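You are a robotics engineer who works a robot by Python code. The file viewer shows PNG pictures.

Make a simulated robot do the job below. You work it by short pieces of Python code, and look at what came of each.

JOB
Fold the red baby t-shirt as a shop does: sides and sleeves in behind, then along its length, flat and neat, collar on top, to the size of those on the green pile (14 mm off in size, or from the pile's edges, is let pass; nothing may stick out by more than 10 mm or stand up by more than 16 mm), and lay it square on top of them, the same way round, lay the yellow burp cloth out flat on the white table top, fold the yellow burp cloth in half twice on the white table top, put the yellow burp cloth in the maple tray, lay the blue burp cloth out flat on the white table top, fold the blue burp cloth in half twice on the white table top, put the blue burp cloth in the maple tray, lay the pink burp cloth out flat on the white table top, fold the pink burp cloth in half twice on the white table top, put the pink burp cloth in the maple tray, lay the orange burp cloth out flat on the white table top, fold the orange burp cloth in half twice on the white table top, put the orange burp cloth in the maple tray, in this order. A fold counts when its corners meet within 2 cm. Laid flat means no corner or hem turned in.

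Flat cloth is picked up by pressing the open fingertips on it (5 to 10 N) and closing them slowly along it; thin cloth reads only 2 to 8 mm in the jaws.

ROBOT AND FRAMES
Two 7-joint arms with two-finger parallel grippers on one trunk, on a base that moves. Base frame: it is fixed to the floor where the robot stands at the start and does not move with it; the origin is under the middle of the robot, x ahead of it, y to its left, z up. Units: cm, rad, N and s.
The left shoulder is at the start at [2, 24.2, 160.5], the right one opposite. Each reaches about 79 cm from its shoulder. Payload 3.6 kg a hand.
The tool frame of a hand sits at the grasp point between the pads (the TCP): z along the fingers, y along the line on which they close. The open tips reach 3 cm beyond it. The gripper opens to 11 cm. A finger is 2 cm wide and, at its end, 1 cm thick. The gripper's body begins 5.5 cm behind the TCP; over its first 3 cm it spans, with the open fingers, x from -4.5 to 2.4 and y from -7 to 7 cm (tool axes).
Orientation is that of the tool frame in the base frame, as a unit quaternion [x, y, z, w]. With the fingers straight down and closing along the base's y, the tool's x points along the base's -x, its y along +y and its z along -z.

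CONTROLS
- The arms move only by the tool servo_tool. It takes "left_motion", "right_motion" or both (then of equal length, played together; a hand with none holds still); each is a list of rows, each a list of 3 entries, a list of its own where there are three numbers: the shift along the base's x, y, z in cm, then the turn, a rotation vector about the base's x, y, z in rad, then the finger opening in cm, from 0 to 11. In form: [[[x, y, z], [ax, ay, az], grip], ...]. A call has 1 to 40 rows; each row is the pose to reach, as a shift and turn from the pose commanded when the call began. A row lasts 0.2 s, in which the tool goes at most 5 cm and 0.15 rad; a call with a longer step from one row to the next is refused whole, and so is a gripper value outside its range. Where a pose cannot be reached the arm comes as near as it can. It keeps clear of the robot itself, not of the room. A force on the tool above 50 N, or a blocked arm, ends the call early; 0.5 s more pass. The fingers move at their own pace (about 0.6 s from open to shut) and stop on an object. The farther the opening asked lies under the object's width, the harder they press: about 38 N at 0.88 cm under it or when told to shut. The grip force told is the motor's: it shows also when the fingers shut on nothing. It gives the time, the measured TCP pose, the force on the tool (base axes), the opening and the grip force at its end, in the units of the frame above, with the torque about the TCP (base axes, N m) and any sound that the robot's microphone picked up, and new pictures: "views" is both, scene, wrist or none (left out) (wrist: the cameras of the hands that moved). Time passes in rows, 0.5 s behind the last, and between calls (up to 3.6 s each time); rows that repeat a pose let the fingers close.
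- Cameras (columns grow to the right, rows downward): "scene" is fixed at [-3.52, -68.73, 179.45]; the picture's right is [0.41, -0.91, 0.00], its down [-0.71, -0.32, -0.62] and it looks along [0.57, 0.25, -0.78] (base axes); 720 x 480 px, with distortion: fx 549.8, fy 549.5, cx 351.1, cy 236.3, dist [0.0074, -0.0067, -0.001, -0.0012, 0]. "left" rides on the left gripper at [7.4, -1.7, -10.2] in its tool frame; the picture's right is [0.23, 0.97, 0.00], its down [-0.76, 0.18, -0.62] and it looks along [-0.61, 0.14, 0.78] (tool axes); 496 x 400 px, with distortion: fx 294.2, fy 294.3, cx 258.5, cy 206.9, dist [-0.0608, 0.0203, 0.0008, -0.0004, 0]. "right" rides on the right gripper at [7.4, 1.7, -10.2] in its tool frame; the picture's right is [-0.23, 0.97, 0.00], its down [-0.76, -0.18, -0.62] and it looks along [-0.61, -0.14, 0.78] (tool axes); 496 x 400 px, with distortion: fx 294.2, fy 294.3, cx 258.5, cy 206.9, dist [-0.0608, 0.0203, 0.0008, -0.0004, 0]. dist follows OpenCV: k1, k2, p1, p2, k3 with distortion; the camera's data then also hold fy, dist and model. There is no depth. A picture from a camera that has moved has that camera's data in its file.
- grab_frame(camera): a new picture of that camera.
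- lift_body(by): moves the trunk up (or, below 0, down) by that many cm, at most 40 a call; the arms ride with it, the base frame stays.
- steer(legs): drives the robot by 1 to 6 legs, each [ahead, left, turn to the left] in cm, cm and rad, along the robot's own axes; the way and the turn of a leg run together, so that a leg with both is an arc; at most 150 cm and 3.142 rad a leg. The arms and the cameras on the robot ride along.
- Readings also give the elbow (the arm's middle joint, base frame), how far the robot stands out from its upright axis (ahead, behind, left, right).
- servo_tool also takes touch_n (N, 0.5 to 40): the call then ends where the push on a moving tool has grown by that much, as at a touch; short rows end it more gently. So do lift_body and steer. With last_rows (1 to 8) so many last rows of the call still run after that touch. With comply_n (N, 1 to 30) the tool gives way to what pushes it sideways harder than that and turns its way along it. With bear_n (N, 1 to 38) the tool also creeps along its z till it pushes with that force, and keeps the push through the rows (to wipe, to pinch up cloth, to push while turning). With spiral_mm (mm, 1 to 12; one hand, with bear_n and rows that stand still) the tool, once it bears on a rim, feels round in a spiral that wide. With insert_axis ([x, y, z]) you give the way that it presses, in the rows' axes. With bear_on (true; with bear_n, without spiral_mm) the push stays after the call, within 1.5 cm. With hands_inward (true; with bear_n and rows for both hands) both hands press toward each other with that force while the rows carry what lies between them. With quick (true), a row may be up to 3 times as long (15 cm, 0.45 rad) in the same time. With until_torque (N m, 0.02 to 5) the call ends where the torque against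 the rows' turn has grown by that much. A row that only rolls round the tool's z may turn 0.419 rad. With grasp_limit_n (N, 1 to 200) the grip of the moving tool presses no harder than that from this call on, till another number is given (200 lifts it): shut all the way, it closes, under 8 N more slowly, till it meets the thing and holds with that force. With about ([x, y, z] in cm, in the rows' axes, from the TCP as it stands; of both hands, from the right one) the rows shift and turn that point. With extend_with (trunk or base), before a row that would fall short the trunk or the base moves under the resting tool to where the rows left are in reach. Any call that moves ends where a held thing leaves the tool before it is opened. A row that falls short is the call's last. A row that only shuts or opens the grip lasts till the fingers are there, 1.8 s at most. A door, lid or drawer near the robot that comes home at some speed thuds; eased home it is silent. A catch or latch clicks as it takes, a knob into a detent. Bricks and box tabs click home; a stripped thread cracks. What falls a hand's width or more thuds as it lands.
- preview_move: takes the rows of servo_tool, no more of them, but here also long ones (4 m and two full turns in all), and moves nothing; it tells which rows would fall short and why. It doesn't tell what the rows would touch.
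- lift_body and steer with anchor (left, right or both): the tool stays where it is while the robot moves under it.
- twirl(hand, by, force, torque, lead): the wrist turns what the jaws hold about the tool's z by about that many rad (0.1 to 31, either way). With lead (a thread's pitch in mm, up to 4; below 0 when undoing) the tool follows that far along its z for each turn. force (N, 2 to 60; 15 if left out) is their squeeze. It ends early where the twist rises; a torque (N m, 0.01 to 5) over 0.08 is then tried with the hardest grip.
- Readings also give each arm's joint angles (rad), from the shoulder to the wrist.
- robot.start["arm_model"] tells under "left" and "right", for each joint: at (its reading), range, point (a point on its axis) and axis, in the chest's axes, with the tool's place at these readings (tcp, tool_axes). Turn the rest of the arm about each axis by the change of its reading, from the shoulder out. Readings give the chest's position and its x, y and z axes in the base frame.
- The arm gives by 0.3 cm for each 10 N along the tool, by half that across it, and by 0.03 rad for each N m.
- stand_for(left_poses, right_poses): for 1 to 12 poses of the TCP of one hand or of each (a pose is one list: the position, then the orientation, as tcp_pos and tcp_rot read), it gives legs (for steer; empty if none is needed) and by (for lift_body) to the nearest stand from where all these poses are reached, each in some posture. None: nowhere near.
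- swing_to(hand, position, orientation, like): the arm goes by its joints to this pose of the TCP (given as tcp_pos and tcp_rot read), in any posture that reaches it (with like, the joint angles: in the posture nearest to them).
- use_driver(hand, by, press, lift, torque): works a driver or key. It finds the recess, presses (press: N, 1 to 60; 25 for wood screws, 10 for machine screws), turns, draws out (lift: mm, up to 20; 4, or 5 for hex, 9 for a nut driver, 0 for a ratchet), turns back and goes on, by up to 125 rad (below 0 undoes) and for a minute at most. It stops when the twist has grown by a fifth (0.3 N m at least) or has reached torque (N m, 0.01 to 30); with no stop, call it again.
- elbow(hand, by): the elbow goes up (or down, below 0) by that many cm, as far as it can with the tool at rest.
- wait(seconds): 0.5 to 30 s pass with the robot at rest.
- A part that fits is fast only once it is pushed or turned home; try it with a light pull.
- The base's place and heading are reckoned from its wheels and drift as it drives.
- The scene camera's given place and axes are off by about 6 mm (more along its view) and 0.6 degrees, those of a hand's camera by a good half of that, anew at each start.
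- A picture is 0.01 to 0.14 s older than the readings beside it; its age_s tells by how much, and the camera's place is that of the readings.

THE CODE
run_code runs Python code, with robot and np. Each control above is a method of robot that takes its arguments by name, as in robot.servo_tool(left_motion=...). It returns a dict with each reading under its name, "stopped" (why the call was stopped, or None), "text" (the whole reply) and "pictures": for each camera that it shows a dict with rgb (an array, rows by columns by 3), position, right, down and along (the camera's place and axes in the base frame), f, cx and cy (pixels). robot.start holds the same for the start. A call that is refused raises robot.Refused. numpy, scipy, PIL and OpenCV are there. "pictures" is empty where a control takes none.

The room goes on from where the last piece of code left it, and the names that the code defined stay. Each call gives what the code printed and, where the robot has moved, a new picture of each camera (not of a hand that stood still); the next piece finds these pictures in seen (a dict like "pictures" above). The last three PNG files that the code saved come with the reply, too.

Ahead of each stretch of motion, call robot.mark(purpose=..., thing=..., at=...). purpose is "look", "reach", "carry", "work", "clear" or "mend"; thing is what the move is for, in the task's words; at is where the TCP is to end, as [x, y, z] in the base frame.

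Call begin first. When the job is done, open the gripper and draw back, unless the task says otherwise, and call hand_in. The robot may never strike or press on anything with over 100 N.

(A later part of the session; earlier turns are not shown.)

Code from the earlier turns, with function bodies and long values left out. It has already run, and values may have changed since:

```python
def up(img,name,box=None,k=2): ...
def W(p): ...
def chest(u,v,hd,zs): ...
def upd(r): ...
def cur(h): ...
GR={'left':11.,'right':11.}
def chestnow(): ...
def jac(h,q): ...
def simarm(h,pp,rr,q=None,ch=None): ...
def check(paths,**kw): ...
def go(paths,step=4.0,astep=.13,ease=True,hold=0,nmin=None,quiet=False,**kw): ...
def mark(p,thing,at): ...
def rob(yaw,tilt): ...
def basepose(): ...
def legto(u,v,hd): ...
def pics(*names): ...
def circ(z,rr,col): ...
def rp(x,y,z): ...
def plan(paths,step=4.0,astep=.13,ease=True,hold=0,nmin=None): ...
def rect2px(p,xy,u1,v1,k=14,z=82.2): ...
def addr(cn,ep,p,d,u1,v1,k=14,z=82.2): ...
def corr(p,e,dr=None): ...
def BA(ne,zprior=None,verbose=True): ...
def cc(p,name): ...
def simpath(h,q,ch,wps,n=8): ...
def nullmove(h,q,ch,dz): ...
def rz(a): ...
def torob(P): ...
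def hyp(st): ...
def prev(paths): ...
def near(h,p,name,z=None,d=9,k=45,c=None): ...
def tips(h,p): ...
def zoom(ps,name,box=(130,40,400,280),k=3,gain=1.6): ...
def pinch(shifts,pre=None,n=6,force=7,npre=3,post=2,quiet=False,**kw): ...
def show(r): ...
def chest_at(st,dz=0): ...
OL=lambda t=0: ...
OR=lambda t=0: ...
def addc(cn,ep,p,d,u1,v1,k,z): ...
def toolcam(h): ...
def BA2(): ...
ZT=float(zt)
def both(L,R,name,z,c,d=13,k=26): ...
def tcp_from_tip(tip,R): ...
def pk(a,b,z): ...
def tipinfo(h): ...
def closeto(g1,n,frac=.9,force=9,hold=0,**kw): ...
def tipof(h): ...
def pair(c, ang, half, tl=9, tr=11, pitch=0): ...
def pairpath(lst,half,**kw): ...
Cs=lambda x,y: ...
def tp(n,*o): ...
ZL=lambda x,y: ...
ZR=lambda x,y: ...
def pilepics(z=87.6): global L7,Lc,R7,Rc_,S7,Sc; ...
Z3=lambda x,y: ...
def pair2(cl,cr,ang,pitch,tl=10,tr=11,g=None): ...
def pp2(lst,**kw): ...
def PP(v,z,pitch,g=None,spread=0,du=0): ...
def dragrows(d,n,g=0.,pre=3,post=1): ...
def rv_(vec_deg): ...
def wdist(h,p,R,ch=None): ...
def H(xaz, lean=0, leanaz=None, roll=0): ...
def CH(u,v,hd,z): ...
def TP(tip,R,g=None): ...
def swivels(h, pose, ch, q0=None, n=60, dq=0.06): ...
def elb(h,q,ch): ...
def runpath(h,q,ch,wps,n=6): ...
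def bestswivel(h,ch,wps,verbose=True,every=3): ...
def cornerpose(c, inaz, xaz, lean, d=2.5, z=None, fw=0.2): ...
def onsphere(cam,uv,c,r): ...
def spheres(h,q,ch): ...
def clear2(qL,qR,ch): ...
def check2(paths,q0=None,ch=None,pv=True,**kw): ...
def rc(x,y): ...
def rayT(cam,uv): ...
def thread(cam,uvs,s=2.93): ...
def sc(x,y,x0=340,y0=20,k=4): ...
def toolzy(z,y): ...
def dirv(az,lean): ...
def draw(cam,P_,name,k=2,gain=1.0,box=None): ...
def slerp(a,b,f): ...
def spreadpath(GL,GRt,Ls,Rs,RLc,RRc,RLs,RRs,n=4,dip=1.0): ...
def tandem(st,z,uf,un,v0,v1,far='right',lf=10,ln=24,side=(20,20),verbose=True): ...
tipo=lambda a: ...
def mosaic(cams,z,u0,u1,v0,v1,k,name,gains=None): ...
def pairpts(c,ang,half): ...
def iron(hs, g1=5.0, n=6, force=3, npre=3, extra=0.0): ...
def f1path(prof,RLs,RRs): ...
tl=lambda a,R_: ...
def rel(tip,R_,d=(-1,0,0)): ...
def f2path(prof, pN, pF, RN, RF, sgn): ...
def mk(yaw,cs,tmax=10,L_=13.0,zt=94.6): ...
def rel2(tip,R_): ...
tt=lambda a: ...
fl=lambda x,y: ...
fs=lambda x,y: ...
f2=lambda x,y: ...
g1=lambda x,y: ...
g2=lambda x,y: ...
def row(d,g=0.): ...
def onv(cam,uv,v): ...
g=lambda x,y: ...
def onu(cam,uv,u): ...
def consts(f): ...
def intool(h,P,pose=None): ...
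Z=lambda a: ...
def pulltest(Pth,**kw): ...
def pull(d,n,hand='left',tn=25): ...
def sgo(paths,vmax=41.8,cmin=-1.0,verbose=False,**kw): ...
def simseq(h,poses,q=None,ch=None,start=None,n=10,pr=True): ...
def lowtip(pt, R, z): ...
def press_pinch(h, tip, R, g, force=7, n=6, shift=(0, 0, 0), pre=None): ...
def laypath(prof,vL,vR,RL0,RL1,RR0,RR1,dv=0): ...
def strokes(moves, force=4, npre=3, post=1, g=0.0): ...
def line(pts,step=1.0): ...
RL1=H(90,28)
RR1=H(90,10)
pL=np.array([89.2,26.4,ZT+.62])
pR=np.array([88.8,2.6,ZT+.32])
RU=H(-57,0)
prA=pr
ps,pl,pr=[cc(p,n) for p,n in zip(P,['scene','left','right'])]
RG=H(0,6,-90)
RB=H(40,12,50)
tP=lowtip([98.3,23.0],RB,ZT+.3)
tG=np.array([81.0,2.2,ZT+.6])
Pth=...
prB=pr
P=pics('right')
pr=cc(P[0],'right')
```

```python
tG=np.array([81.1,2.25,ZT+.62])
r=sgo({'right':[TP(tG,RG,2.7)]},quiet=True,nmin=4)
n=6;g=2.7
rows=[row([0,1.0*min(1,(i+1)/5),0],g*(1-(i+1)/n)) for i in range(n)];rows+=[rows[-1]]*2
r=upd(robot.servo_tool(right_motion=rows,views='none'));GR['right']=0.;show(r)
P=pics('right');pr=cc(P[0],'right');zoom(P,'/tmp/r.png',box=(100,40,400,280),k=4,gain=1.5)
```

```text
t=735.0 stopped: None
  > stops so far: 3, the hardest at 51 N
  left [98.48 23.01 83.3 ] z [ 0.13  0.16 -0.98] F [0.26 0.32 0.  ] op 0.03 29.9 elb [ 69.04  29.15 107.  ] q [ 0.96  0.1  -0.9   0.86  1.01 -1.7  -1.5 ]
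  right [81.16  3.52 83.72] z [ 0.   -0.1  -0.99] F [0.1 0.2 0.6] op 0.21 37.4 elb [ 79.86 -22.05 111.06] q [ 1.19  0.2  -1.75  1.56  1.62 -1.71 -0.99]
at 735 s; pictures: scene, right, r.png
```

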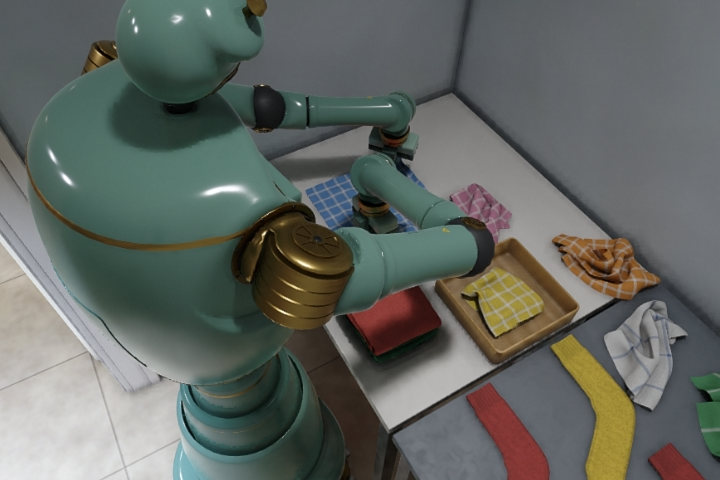

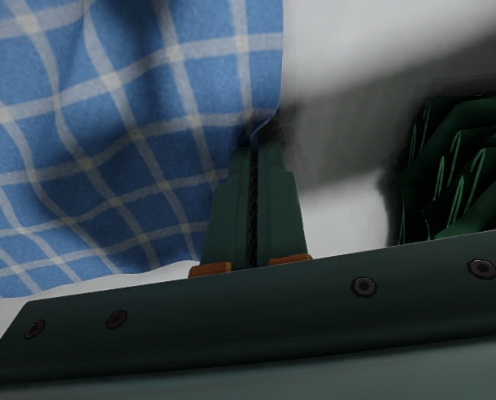

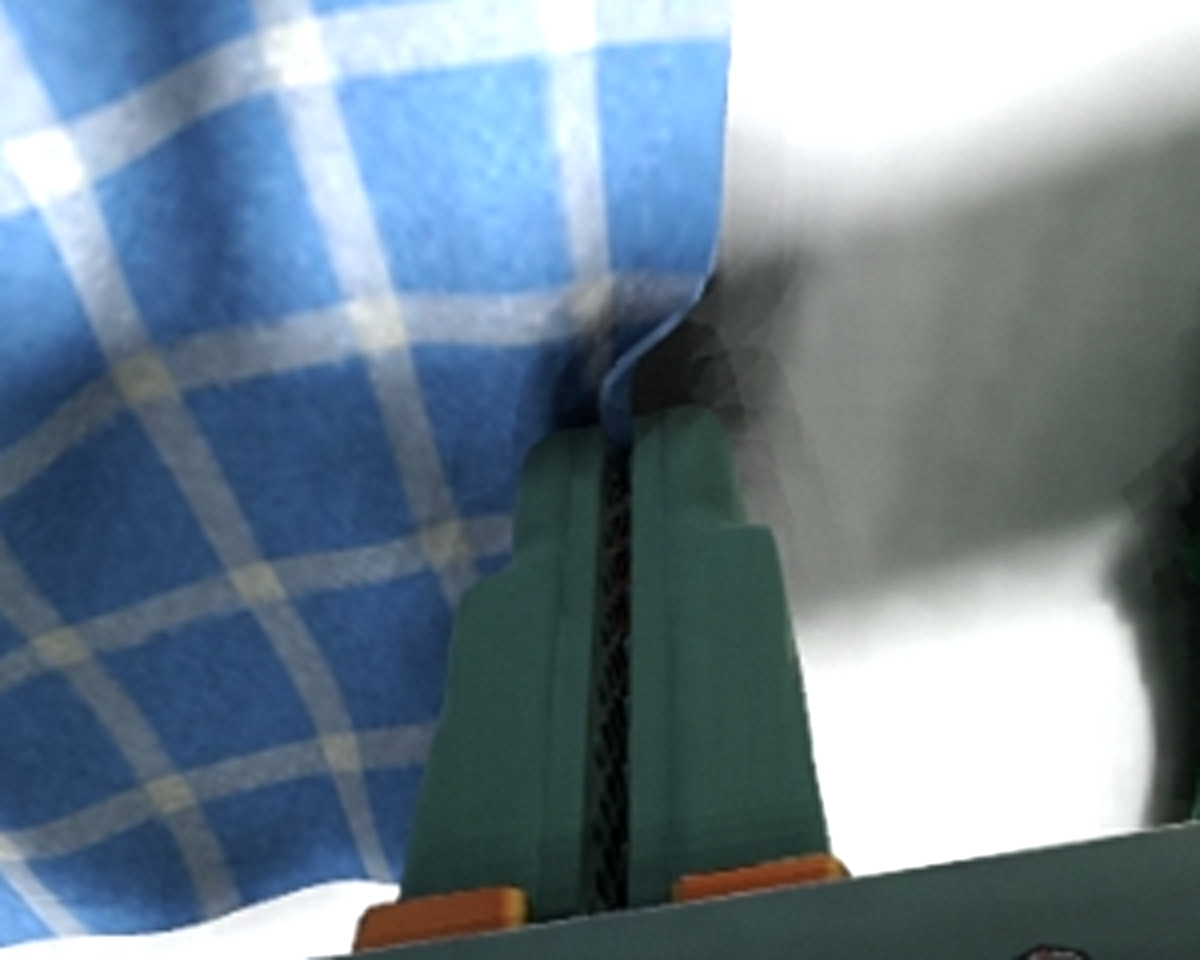

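```python
RG2=H(-65,3,30)
Pth={'right':[TP([81.8,4,84],slerp(RG,RG2,.15),0),TP([85,7.3,87.2],slerp(RG,RG2,.5),0),TP([88.5,10.8,85.7],slerp(RG,RG2,.85),0),TP([90.2,12.5,82.4],RG2,0)]}
check2(Pth)
mark('mend','tucked corner of the blue burp cloth',Pth['right'][-1][0])
r=sgo(Pth,step=2.5)
P=pics('scene','left','right');ps,pl,pr=[cc(p,n) for p,n in zip(P,['scene','left','right'])]
zoom([P[2]],'/tmp/r.png',box=(60,0,460,290),k=3,gain=1.5)
```

```text
11 rows: every row is in reach
  right q_end [ 1.24 -0.06 -1.65  1.02  1.63 -1.52 -0.25] elb [ 79.2 -13.9 112.7] | arm max v 18.9, elbow min z 111.7, q2min -0.06 q4min 1.02 q6 -1.74..-1.52 err 0.0
  clearance -0.3 (12, 13) row 9
t=737.9 stopped: None
  > stops so far: 3, the hardest at 51 N
  left [98.48 23.01 83.3 ] z [ 0.13  0.16 -0.98] F [0.  0.  0.5] op 0.03 29.1 elb [ 69.04  29.15 107.  ] q [ 0.96  0.1  -0.9   0.86  1.01 -1.7  -1.5 ]
  right [90.08 12.38 85.45] z [ 0.05  0.02 -1.  ] F [-0.56  0.08 -1.  ] op 0.2 37.9 elb [ 79.31 -13.79 112.75] q [ 1.24 -0.06 -1.64  1.02  1.63 -1.52 -0.25]
at 738 s; pictures: scene, right, r.png
```

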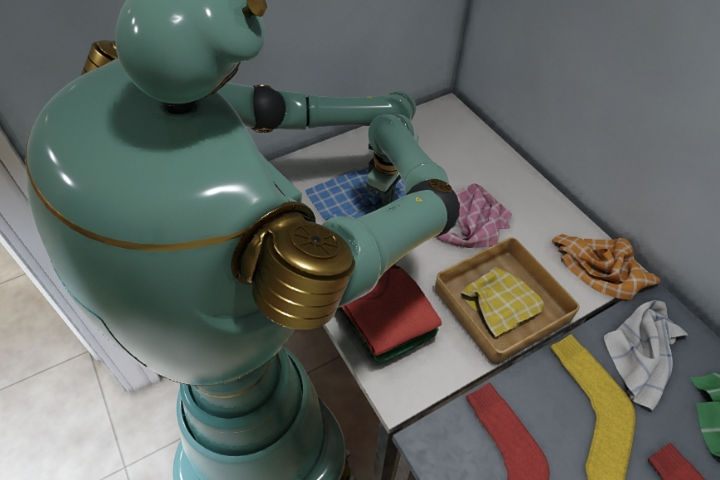

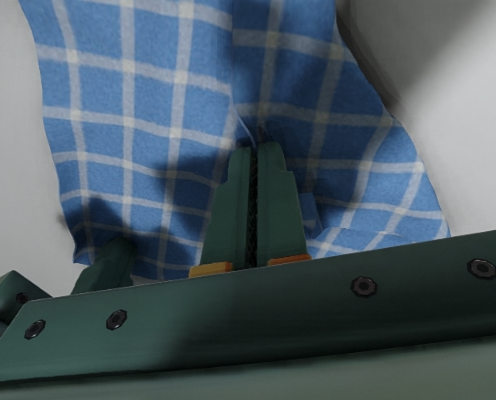

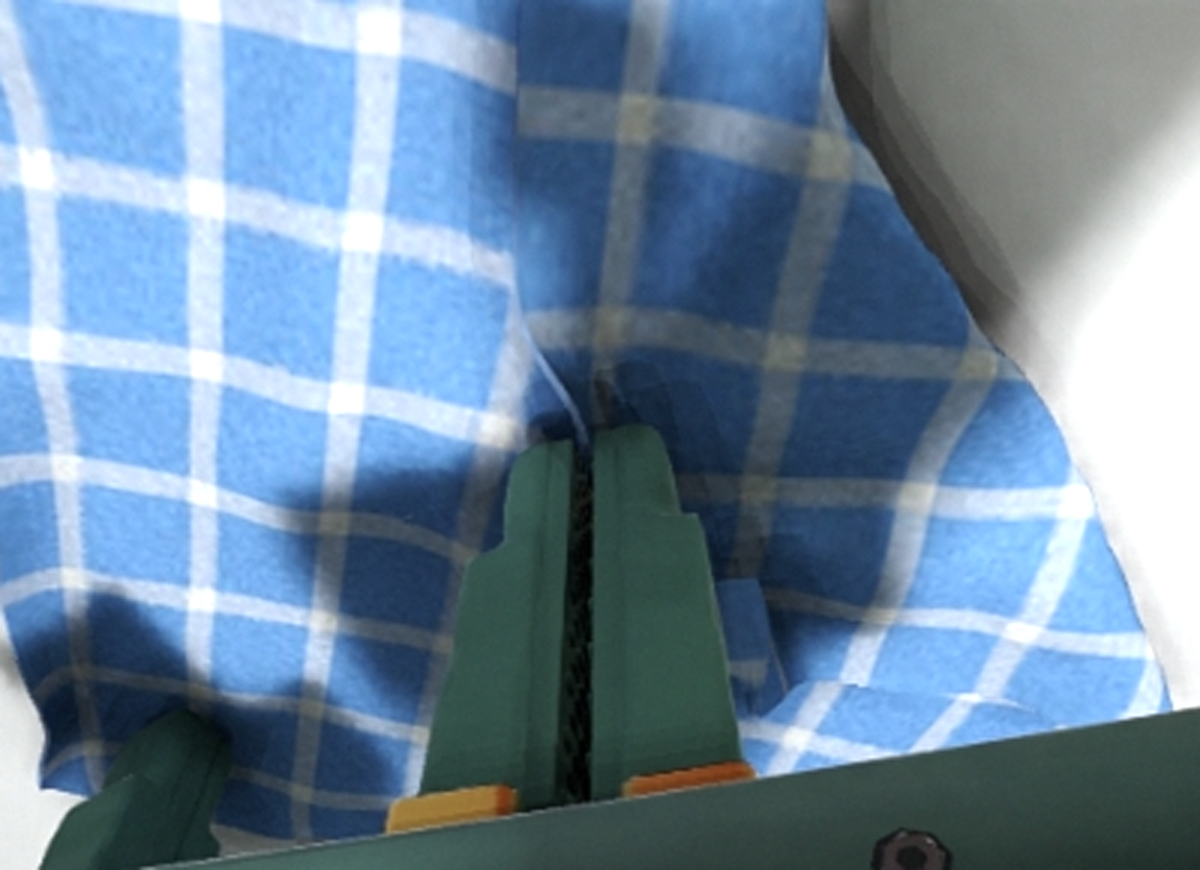

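```python
t=tipof('right');d=dirv(25,90)
Pth={'right':[TP(t+d*.5+[0,0,.2],RG2,1.2),TP(t+d*.3+[0,-.5,2.5],RG2,1.2),TP([87.5,8.5,87],H(-60,5,30),0)]}
mark('mend','tucked corner of the blue burp cloth',Pth['right'][-1][0])
r=sgo(Pth,step=2.5,quiet=True)
prC=pr
P=pics('scene','left','right');ps,pl,pr=[cc(p,n) for p,n in zip(P,['scene','left','right'])]
zoom([P[2]],'/tmp/r.png',box=(60,0,460,290),k=3,gain=1.5);mosaic([prC,pr],ZT+1.2,78,96,2,20,40,'/tmp/m.png',gains=[1.5,1.5])
```

```text
right q_end [ 1.32  0.16 -1.66  1.47  1.65 -1.61 -0.09] elb [ 81.5 -20.4 114.9] | arm max v 19.1, elbow min z 112.7, q2min -0.07 q4min 0.99 q6 -1.61..-1.52 err 0.0
  clearance -1.1 (12, 13) row 2
Traceback (most recent call last):
  File "code340", line 5, in <module>
    r=sgo(Pth,step=2.5,quiet=True)
  File "code304", line 22, in sgo
    check2(paths,pv=False,**pk);raise RuntimeError('not moved: '+'; '.join(bad))
                                ^^^^^^^^^^^^^^^^^^^^^^^^^^^^^^^^^^^^^^^^^^^^^^^^
RuntimeError: not moved: clearance -1.1
at 738 s; pictures: scene
```

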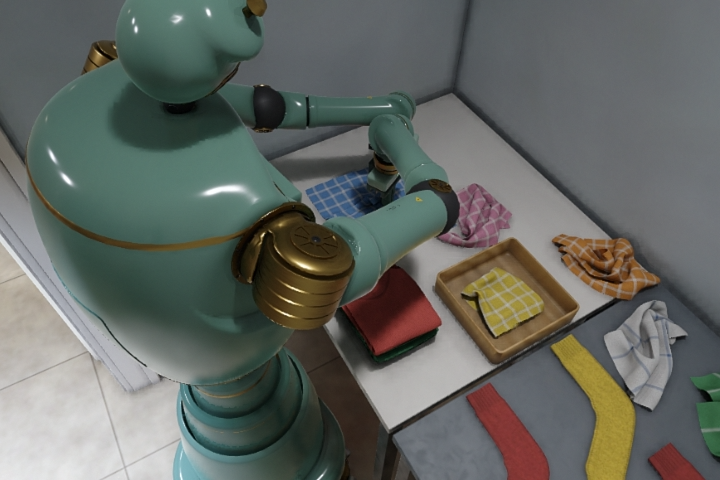

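```python
Pth={'right':[TP(t+[.3,-.2,.1],RG2,1.2),TP(t+[-.1,-1.8,2.2],RG2,1.2),TP([87.5,8,87],H(-60,6,40),0)]}
r=sgo(Pth,step=2.5,quiet=True)
prC=pr
P=pics('scene','left','right');ps,pl,pr=[cc(p,n) for p,n in zip(P,['scene','left','right'])]
zoom([P[2]],'/tmp/r.png',box=(60,0,460,290),k=3,gain=1.5);mosaic([prC,pr],ZT+1.2,78,96,2,20,40,'/tmp/m.png',gains=[1.5,1.5])
```

```text
at 740 s; pictures: scene, right, r.png, m.png
```

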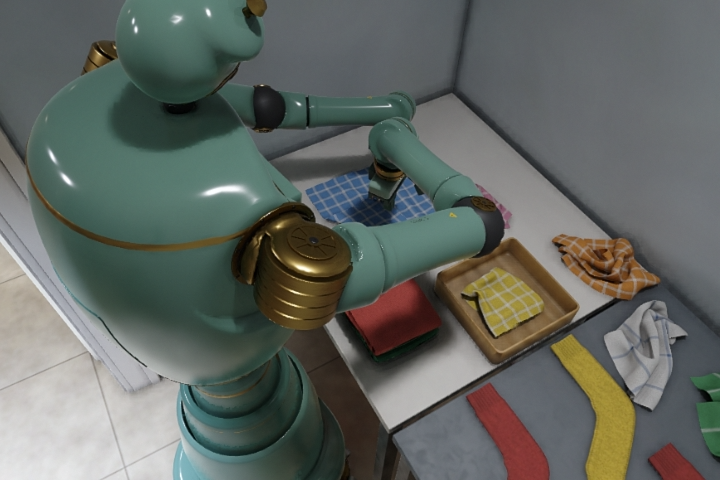

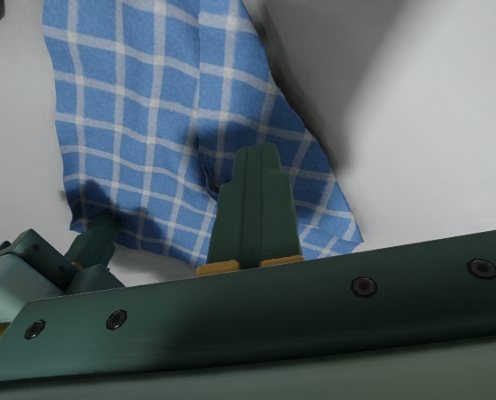

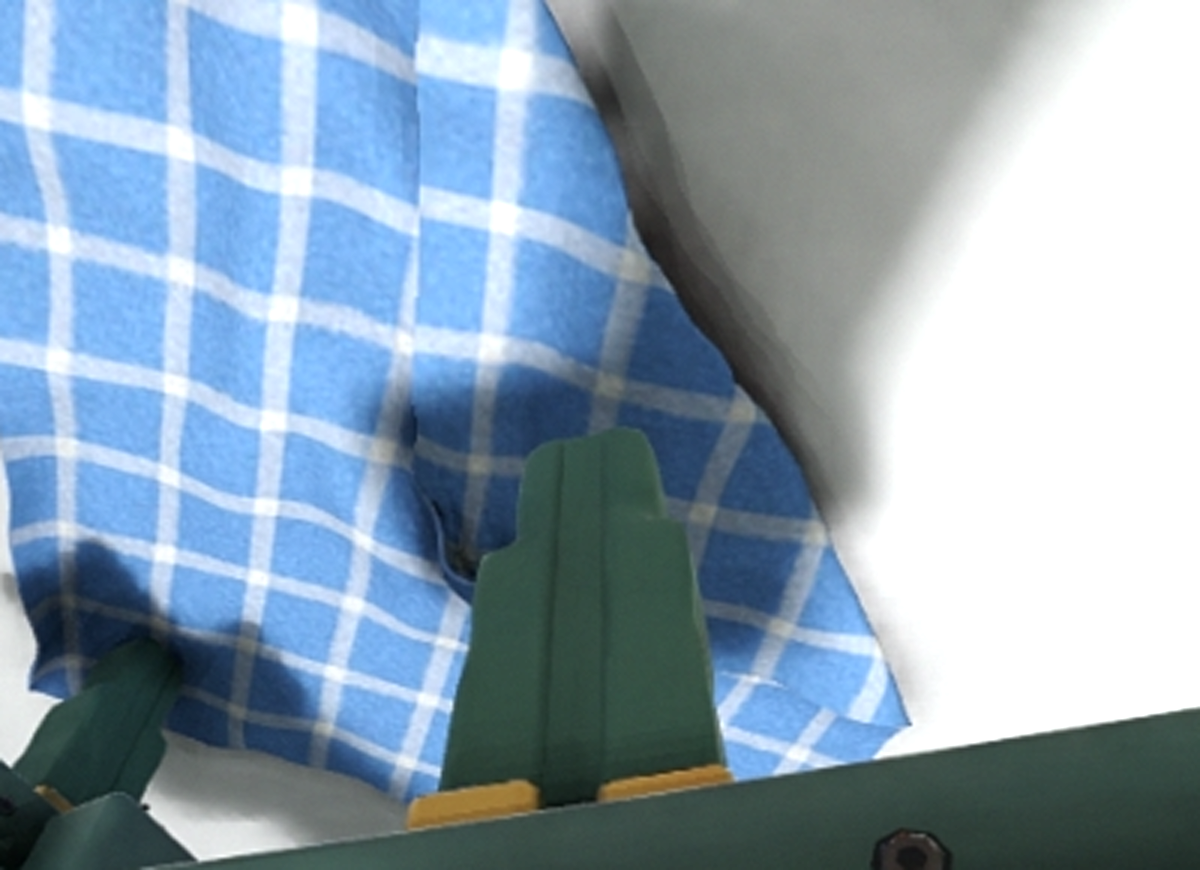

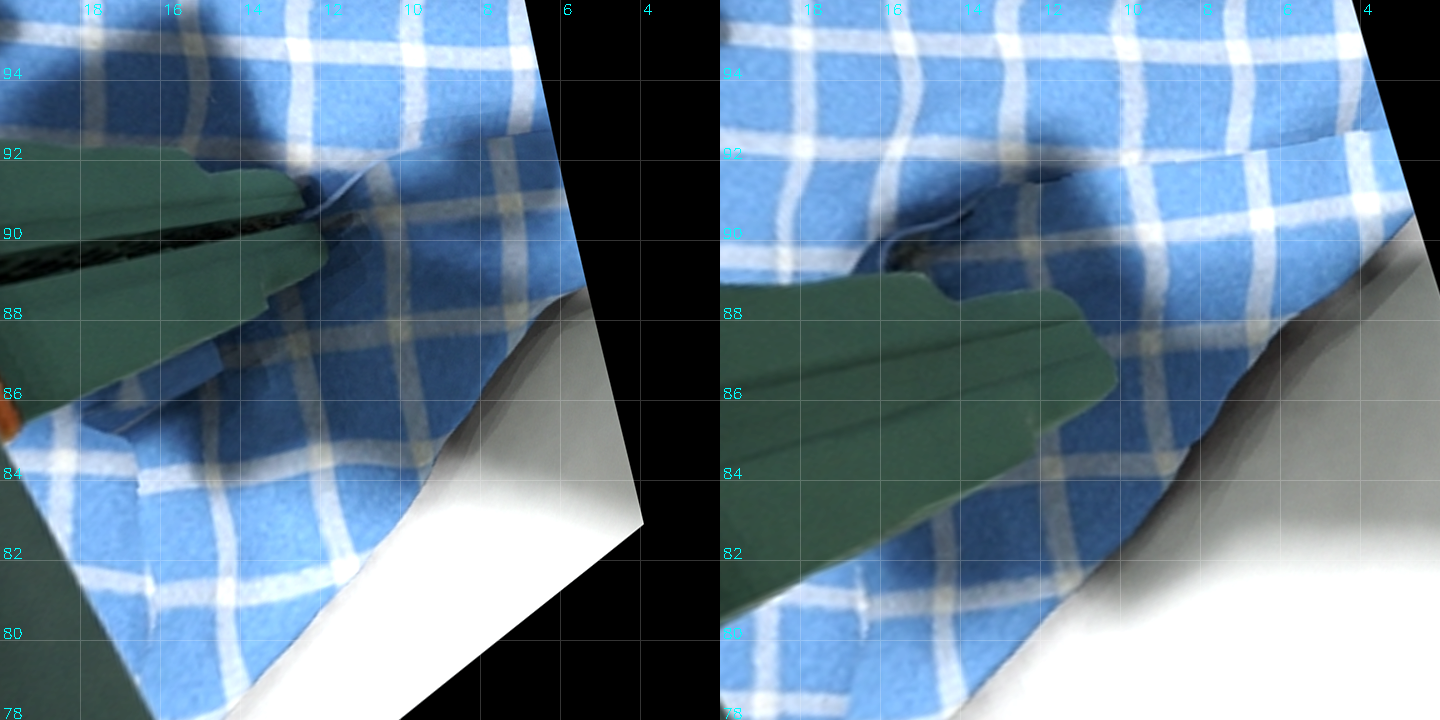

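```python
RD=H(-130,6,45)
Pth={'right':[TP([88.3,14.2,85.6],RD,0)]}
check2(Pth)
mark('mend','tucked corner of the blue burp cloth',Pth['right'][-1][0])
r=sgo(Pth,quiet=True)
prD=pr
P=pics('right');pr=cc(P[0],'right')
zoom(P,'/tmp/r.png',box=(110,40,410,280),k=4,gain=1.6);mosaic([prC,pr],ZT+2,80,94,6,20,50,'/tmp/m.png',gains=[1.5,1.6])
```

```text
12 rows: every row is in reach
  right q_end [ 1.29 -0.02 -1.65  1.2   1.63 -1.53  1.03] elb [ 80.1 -14.8 114.1] | arm max v 20.9, elbow min z 114.1, q2min -0.02 q4min 1.20 q6 -1.58..-1.53 err 0.0
  clearance 0.5 (10, 12) row 11
at 742 s; pictures: scene, right, r.png, m.png
```

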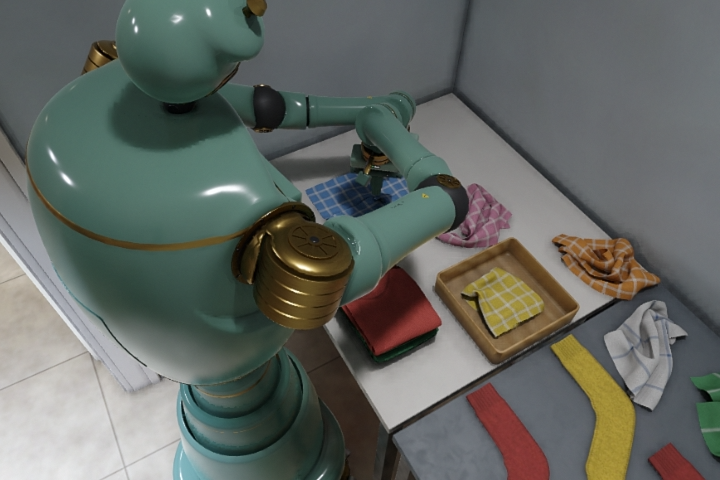

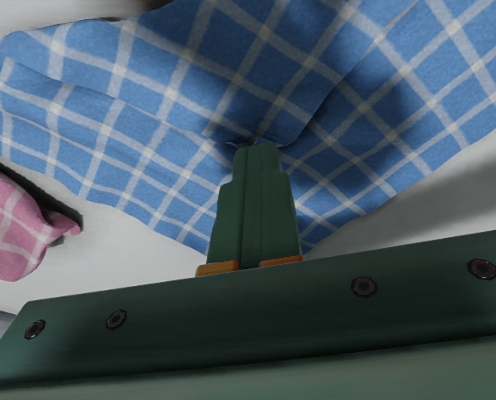

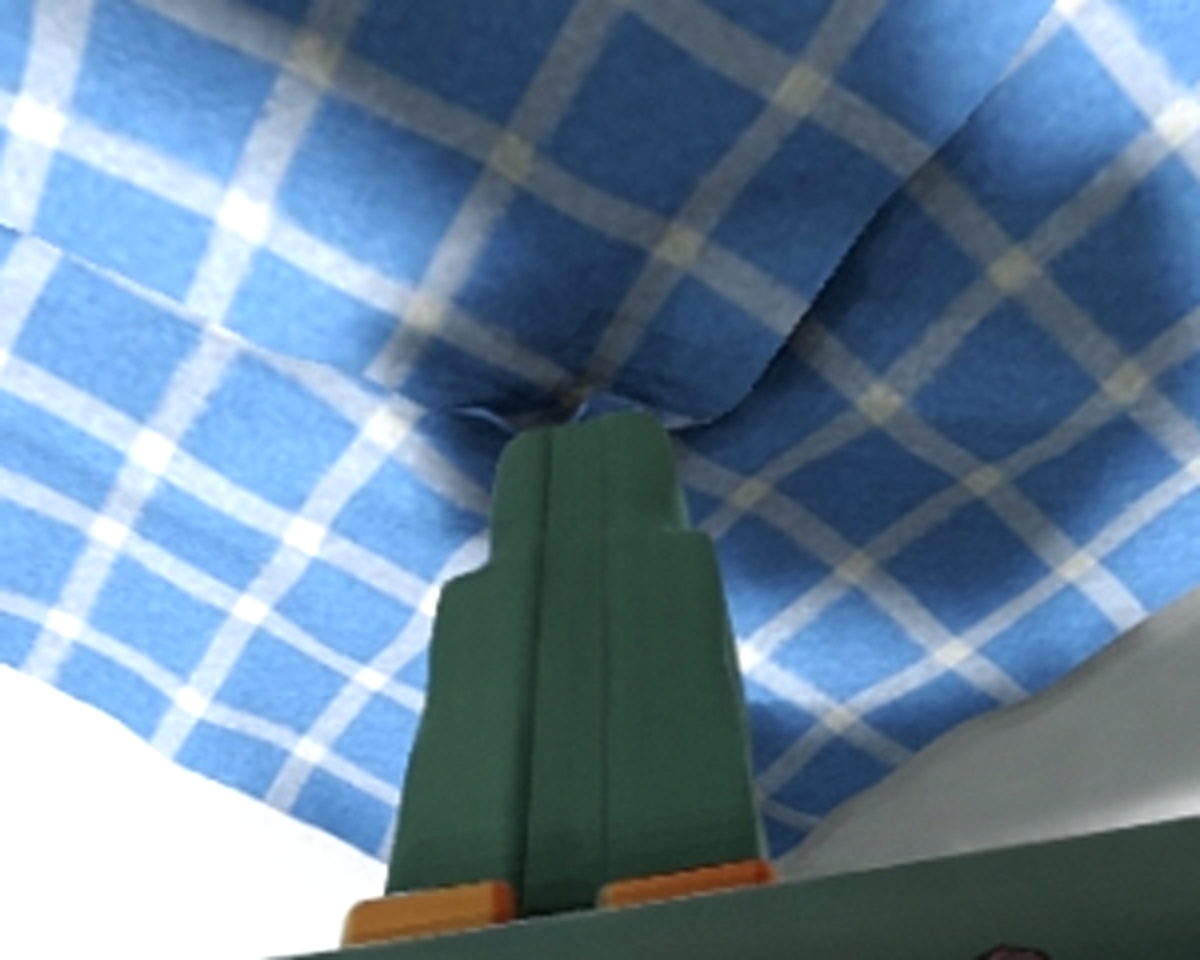

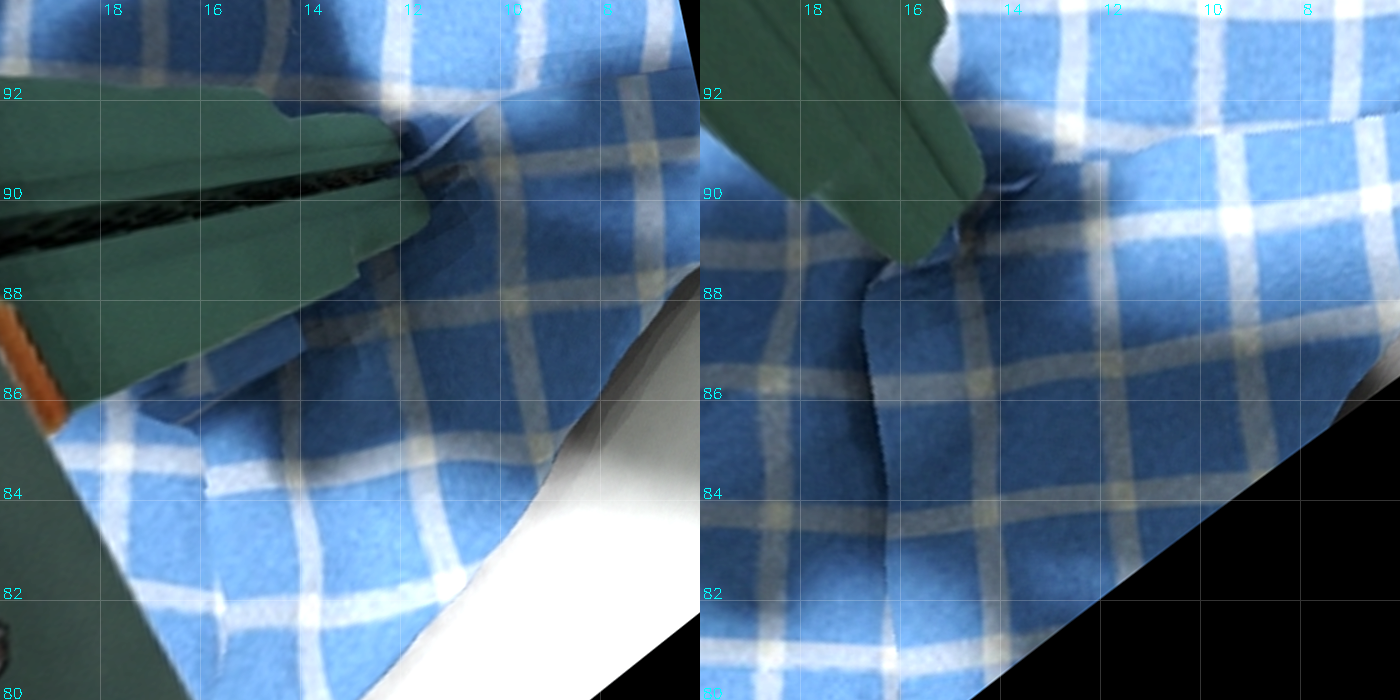

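```python
RD=H(-125,2,45);RB=H(40,17,-15)
tP=np.array([99.3,24.2,ZT+.62]);tl_=tipof('left')
Pth={'left':[TP(tl_*[1,1,0]+[.4,.6,ZT+1.6],slerp(cur('left')[1],RB,.7),0),TP(tP+[0,0,.6],RB,0),TP(tP+[0,0,.3],RB,0),TP(tP,RB,0)],
     'right':[TP([89.3,15.1,85.2],RD,0),TP([90.1,15.8,83.8],RD,0),TP([89.6,15.35,82.4],RD,0),TP([88.5,14.5,ZT+.75],RD,0)]}
check2(Pth)
mark('mend','tucked corner of the blue burp cloth',[75.5,.5,83.2])
r=sgo(Pth,step=1.6,quiet=True)
pts=line([[-11.6,-12.5]],1.5);n=len(pts)
rowsR=[row([0,0,0])]*3+[[list(map(float,W(d))),[0,0,float(np.radians(20)*(i+1)/n)],0.] for i,d in enumerate(pts)];rowsR+=[rowsR[-1]]
r=upd(robot.servo_tool(right_motion=rowsR,left_motion=[row([0,0,0])]*len(rowsR),bear_n=4,views='none'));show(r)
P=pics('scene','left','right');ps,pl,pr=[cc(p,n) for p,n in zip(P,['scene','left','right'])]
zoom([P[2]],'/tmp/r.png',box=(0,0,496,300),k=2,gain=1.5);mosaic([ps],ZT+.4,70,106,-6,32,20,'/tmp/m.png')
```

```text
6 rows: every row is in reach
  left q_end [ 0.85  0.26 -0.81  1.08  1.08 -1.48 -1.65] elb [ 65.5  34.2 104.7] | arm max v 40.4, elbow min z 104.7, q2min 0.12 q4min 0.90 q6 -1.69..-1.48 err 0.0
  right q_end [ 1.2  -0.14 -1.66  0.91  1.62 -1.49  0.77] elb [ 77.8 -11.6 111.8] | arm max v 22.7, elbow min z 111.8, q2min -0.19 q4min 0.84 q6 -1.59..-1.49 err 0.0
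  clearance 0.6 (10, 12) row 0
t=747.7 stopped: None
  > stops so far: 3, the hardest at 51 N
  left [98.7  24.62 83.41] z [ 0.29 -0.08 -0.95] F [-0.94 -0.07  3.7 ] op 0.03 29.7 elb [ 65.8   34.04 104.78] q [ 0.85  0.26 -0.81  1.07  1.07 -1.46 -1.67]
  right [76.84  1.89 83.1 ] z [ 0.02  0.04 -1.  ] F [1.35 1.37 5.  ] op 0.0 29.3 elb [ 79.47 -26.46 110.51] q [ 1.16  0.34 -1.8   1.81  1.43 -1.55  0.93]
at 748 s; pictures: scene, right, left, r.png, m.png
```

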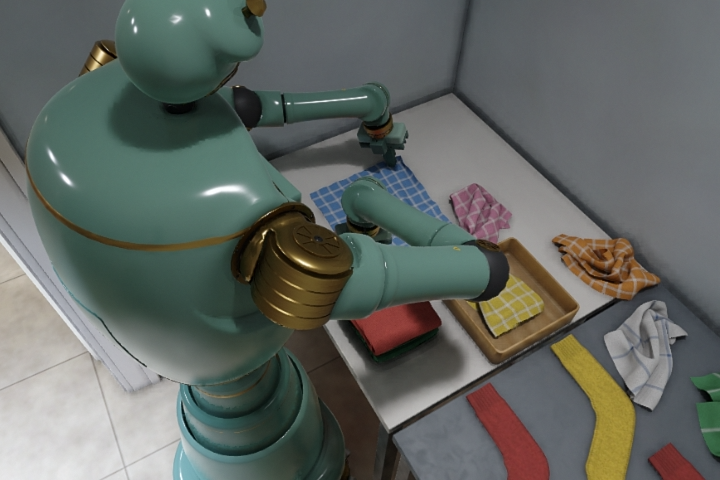

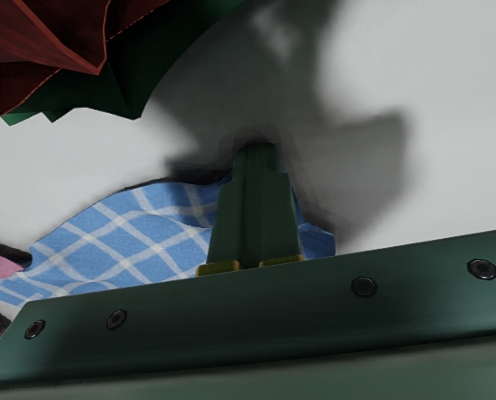

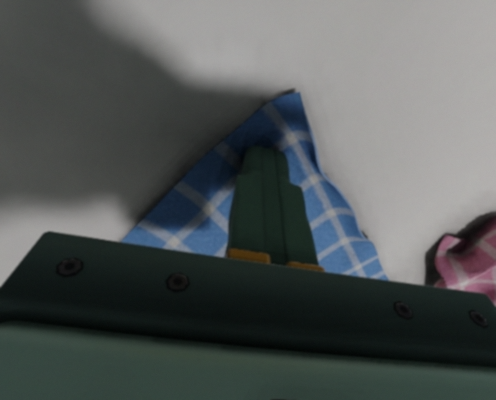

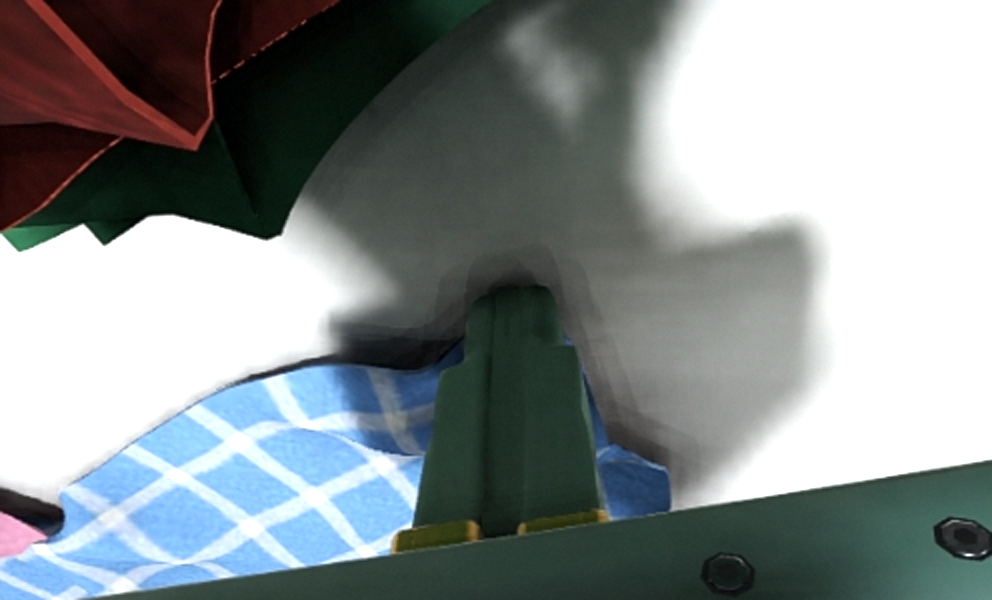

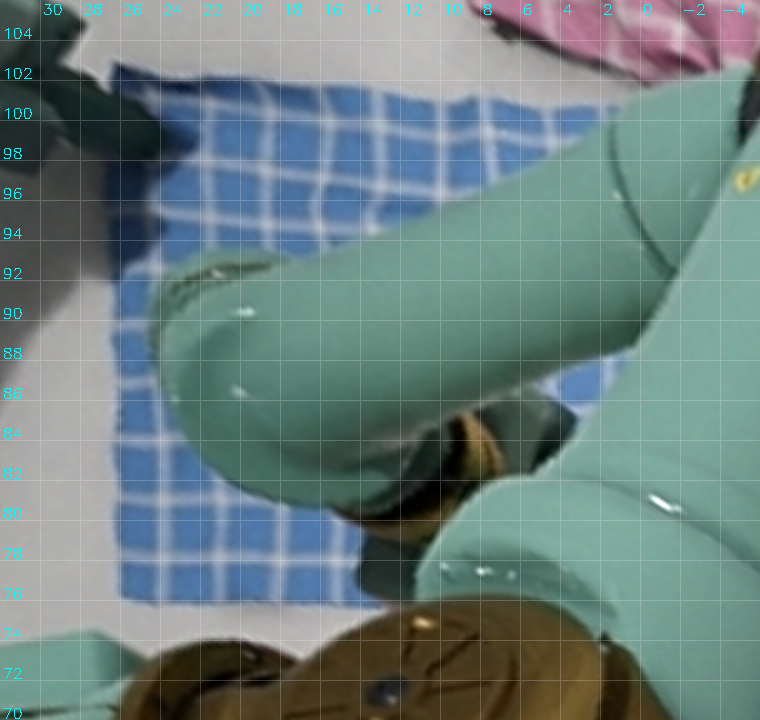

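```python
t=tipof('right');Rn=cur('right')[1]
Pth={'right':[TP(t+[-.8,-.8,.05],Rn,0),TP(t+[-1,-1,2.5],Rn,0),TP([77,-.5,88.5],H(-75,4,-75),0)]}
mark('clear','blue burp cloth',Pth['right'][-1][0])
r=sgo(Pth,step=[1,2.5,4],quiet=True)
P=pics('right');pr=cc(P[0],'right')
zoom(P,'/tmp/r.png',box=(0,0,496,300),k=3,gain=1.4);mosaic([pr],ZT+.5,70,96,-6,20,32,'/tmp/m.png')
```

```text
at 750 s; pictures: scene, right, r.png, m.png
```

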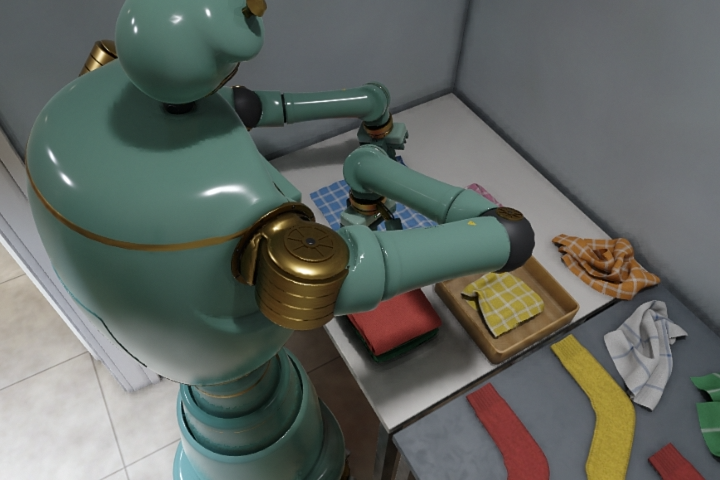

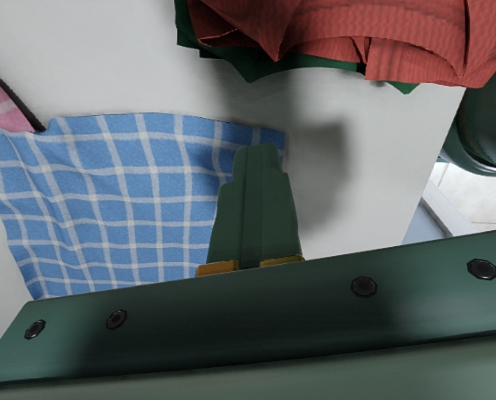

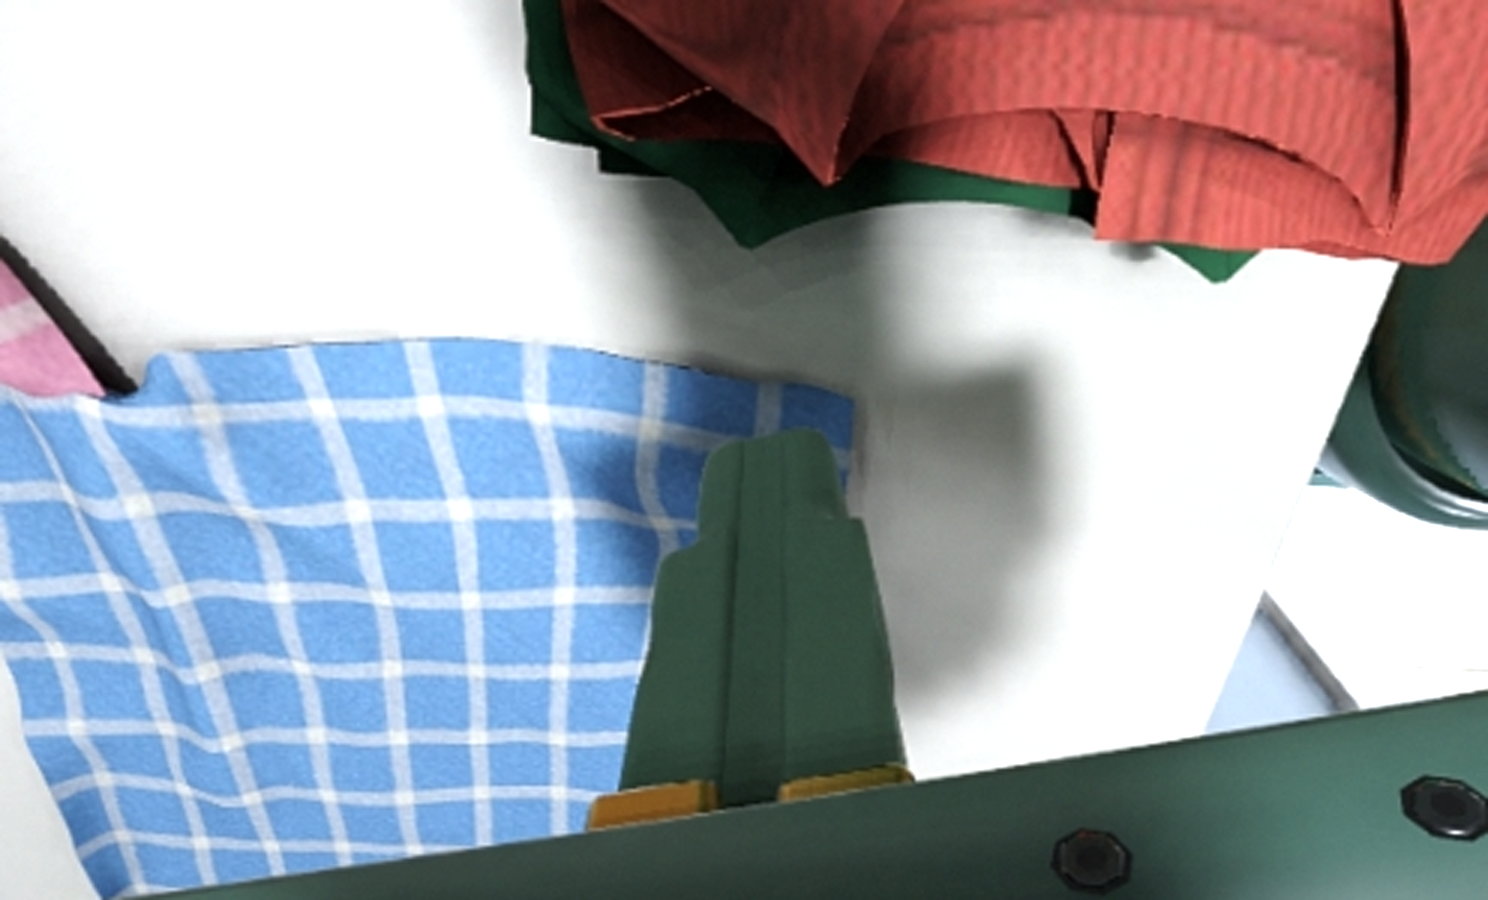

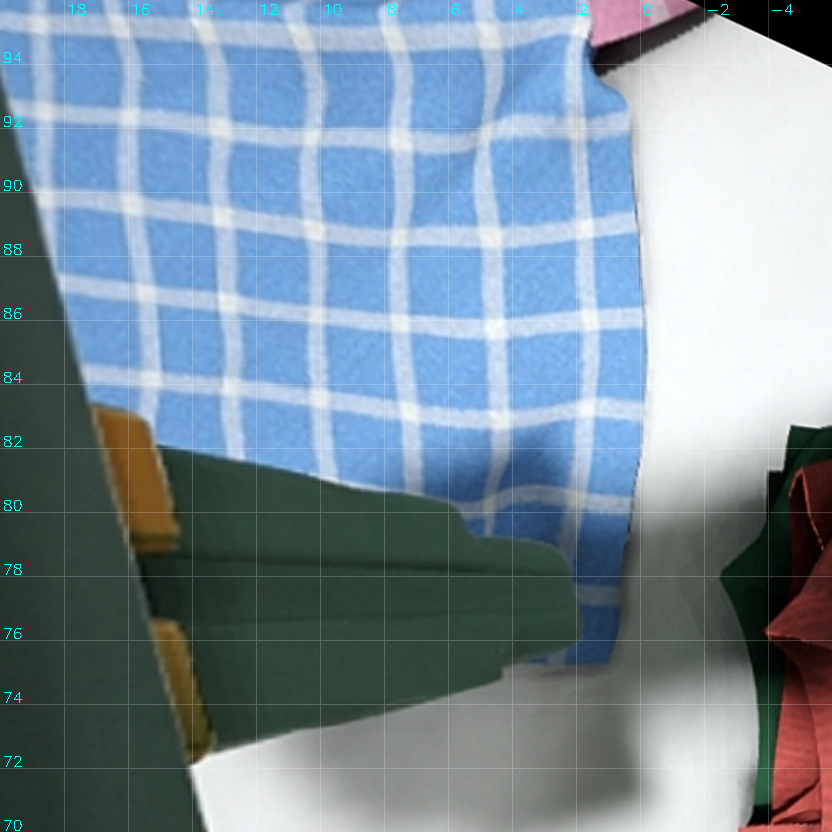

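```python
RL1=H(90,18);RR1=H(-90,10)
pL=np.array([89.7,24.9,ZT+.46]);pR=np.array([88.9,1.7,ZT+.32])
tl_=tipof('left')
Pth={'left':[TP(tl_+[0,0,3],cur('left')[1],0),TP([94,24.5,87],slerp(cur('left')[1],RL1,.6),2),TP(pL+[0,-1,5],RL1,3.4)],'right':[TP([80,0.5,88.5],H(-80,6,-80),1),TP([85,1.5,88],RR1,2.5),TP(pR+[0,.5,5.5],RR1,3.4)]}
q=check2(Pth)
mark('reach','blue burp cloth',tcp_from_tip(pR,RR1))
r=sgo(Pth)
P=pics('scene','left','right');ps,pl,pr=[cc(p,n) for p,n in zip(P,['scene','left','right'])]
mosaic([ps,pl,pr],ZT+.35,72,106,-6,30,17,'/tmp/m.png',gains=[1.35,1.7,1.3]);zoom(P[1:],'/tmp/z.png',box=(0,0,496,300),k=2,gain=1.5)
```

```text
11 rows: every row is in reach
  left q_end [ 0.74  0.14 -0.73  1.38  1.25 -2.54 -0.11] elb [ 64.2  30.3 102.2] | arm max v 41.0, elbow min z 102.2, q2min 0.14 q4min 1.10 q6 -2.54..-1.51 err 0.0
  right q_end [ 1.36  0.17 -1.75  1.36  1.84 -1.76  0.4 ] elb [ 81.9 -20.7 116. ] | arm max v 10.8, elbow min z 116.0, q2min 0.17 q4min 1.36 q6 -1.80..-1.76 err 0.0
  clearance 1.6 (11, 11) row 10
t=752.8 stopped: None
  > stops so far: 3, the hardest at 51 N
  left [89.7  22.87 88.07] z [-0.    0.31 -0.95] F [ 0.56 -0.08  0.4 ] op 3.38 0.1 elb [ 64.15  30.21 101.94] q [ 0.73  0.13 -0.72  1.38  1.23 -2.54 -0.12]
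  right [88.98  2.52 88.75] z [ 0.   -0.18 -0.98] F [-0.09 -1.56 -0.4 ] op 3.41 0.1 elb [ 82.08 -20.86 115.97] q [ 1.37  0.17 -1.76  1.36  1.85 -1.76  0.4 ]
at 753 s; pictures: scene, right, left, m.png, z.png
```

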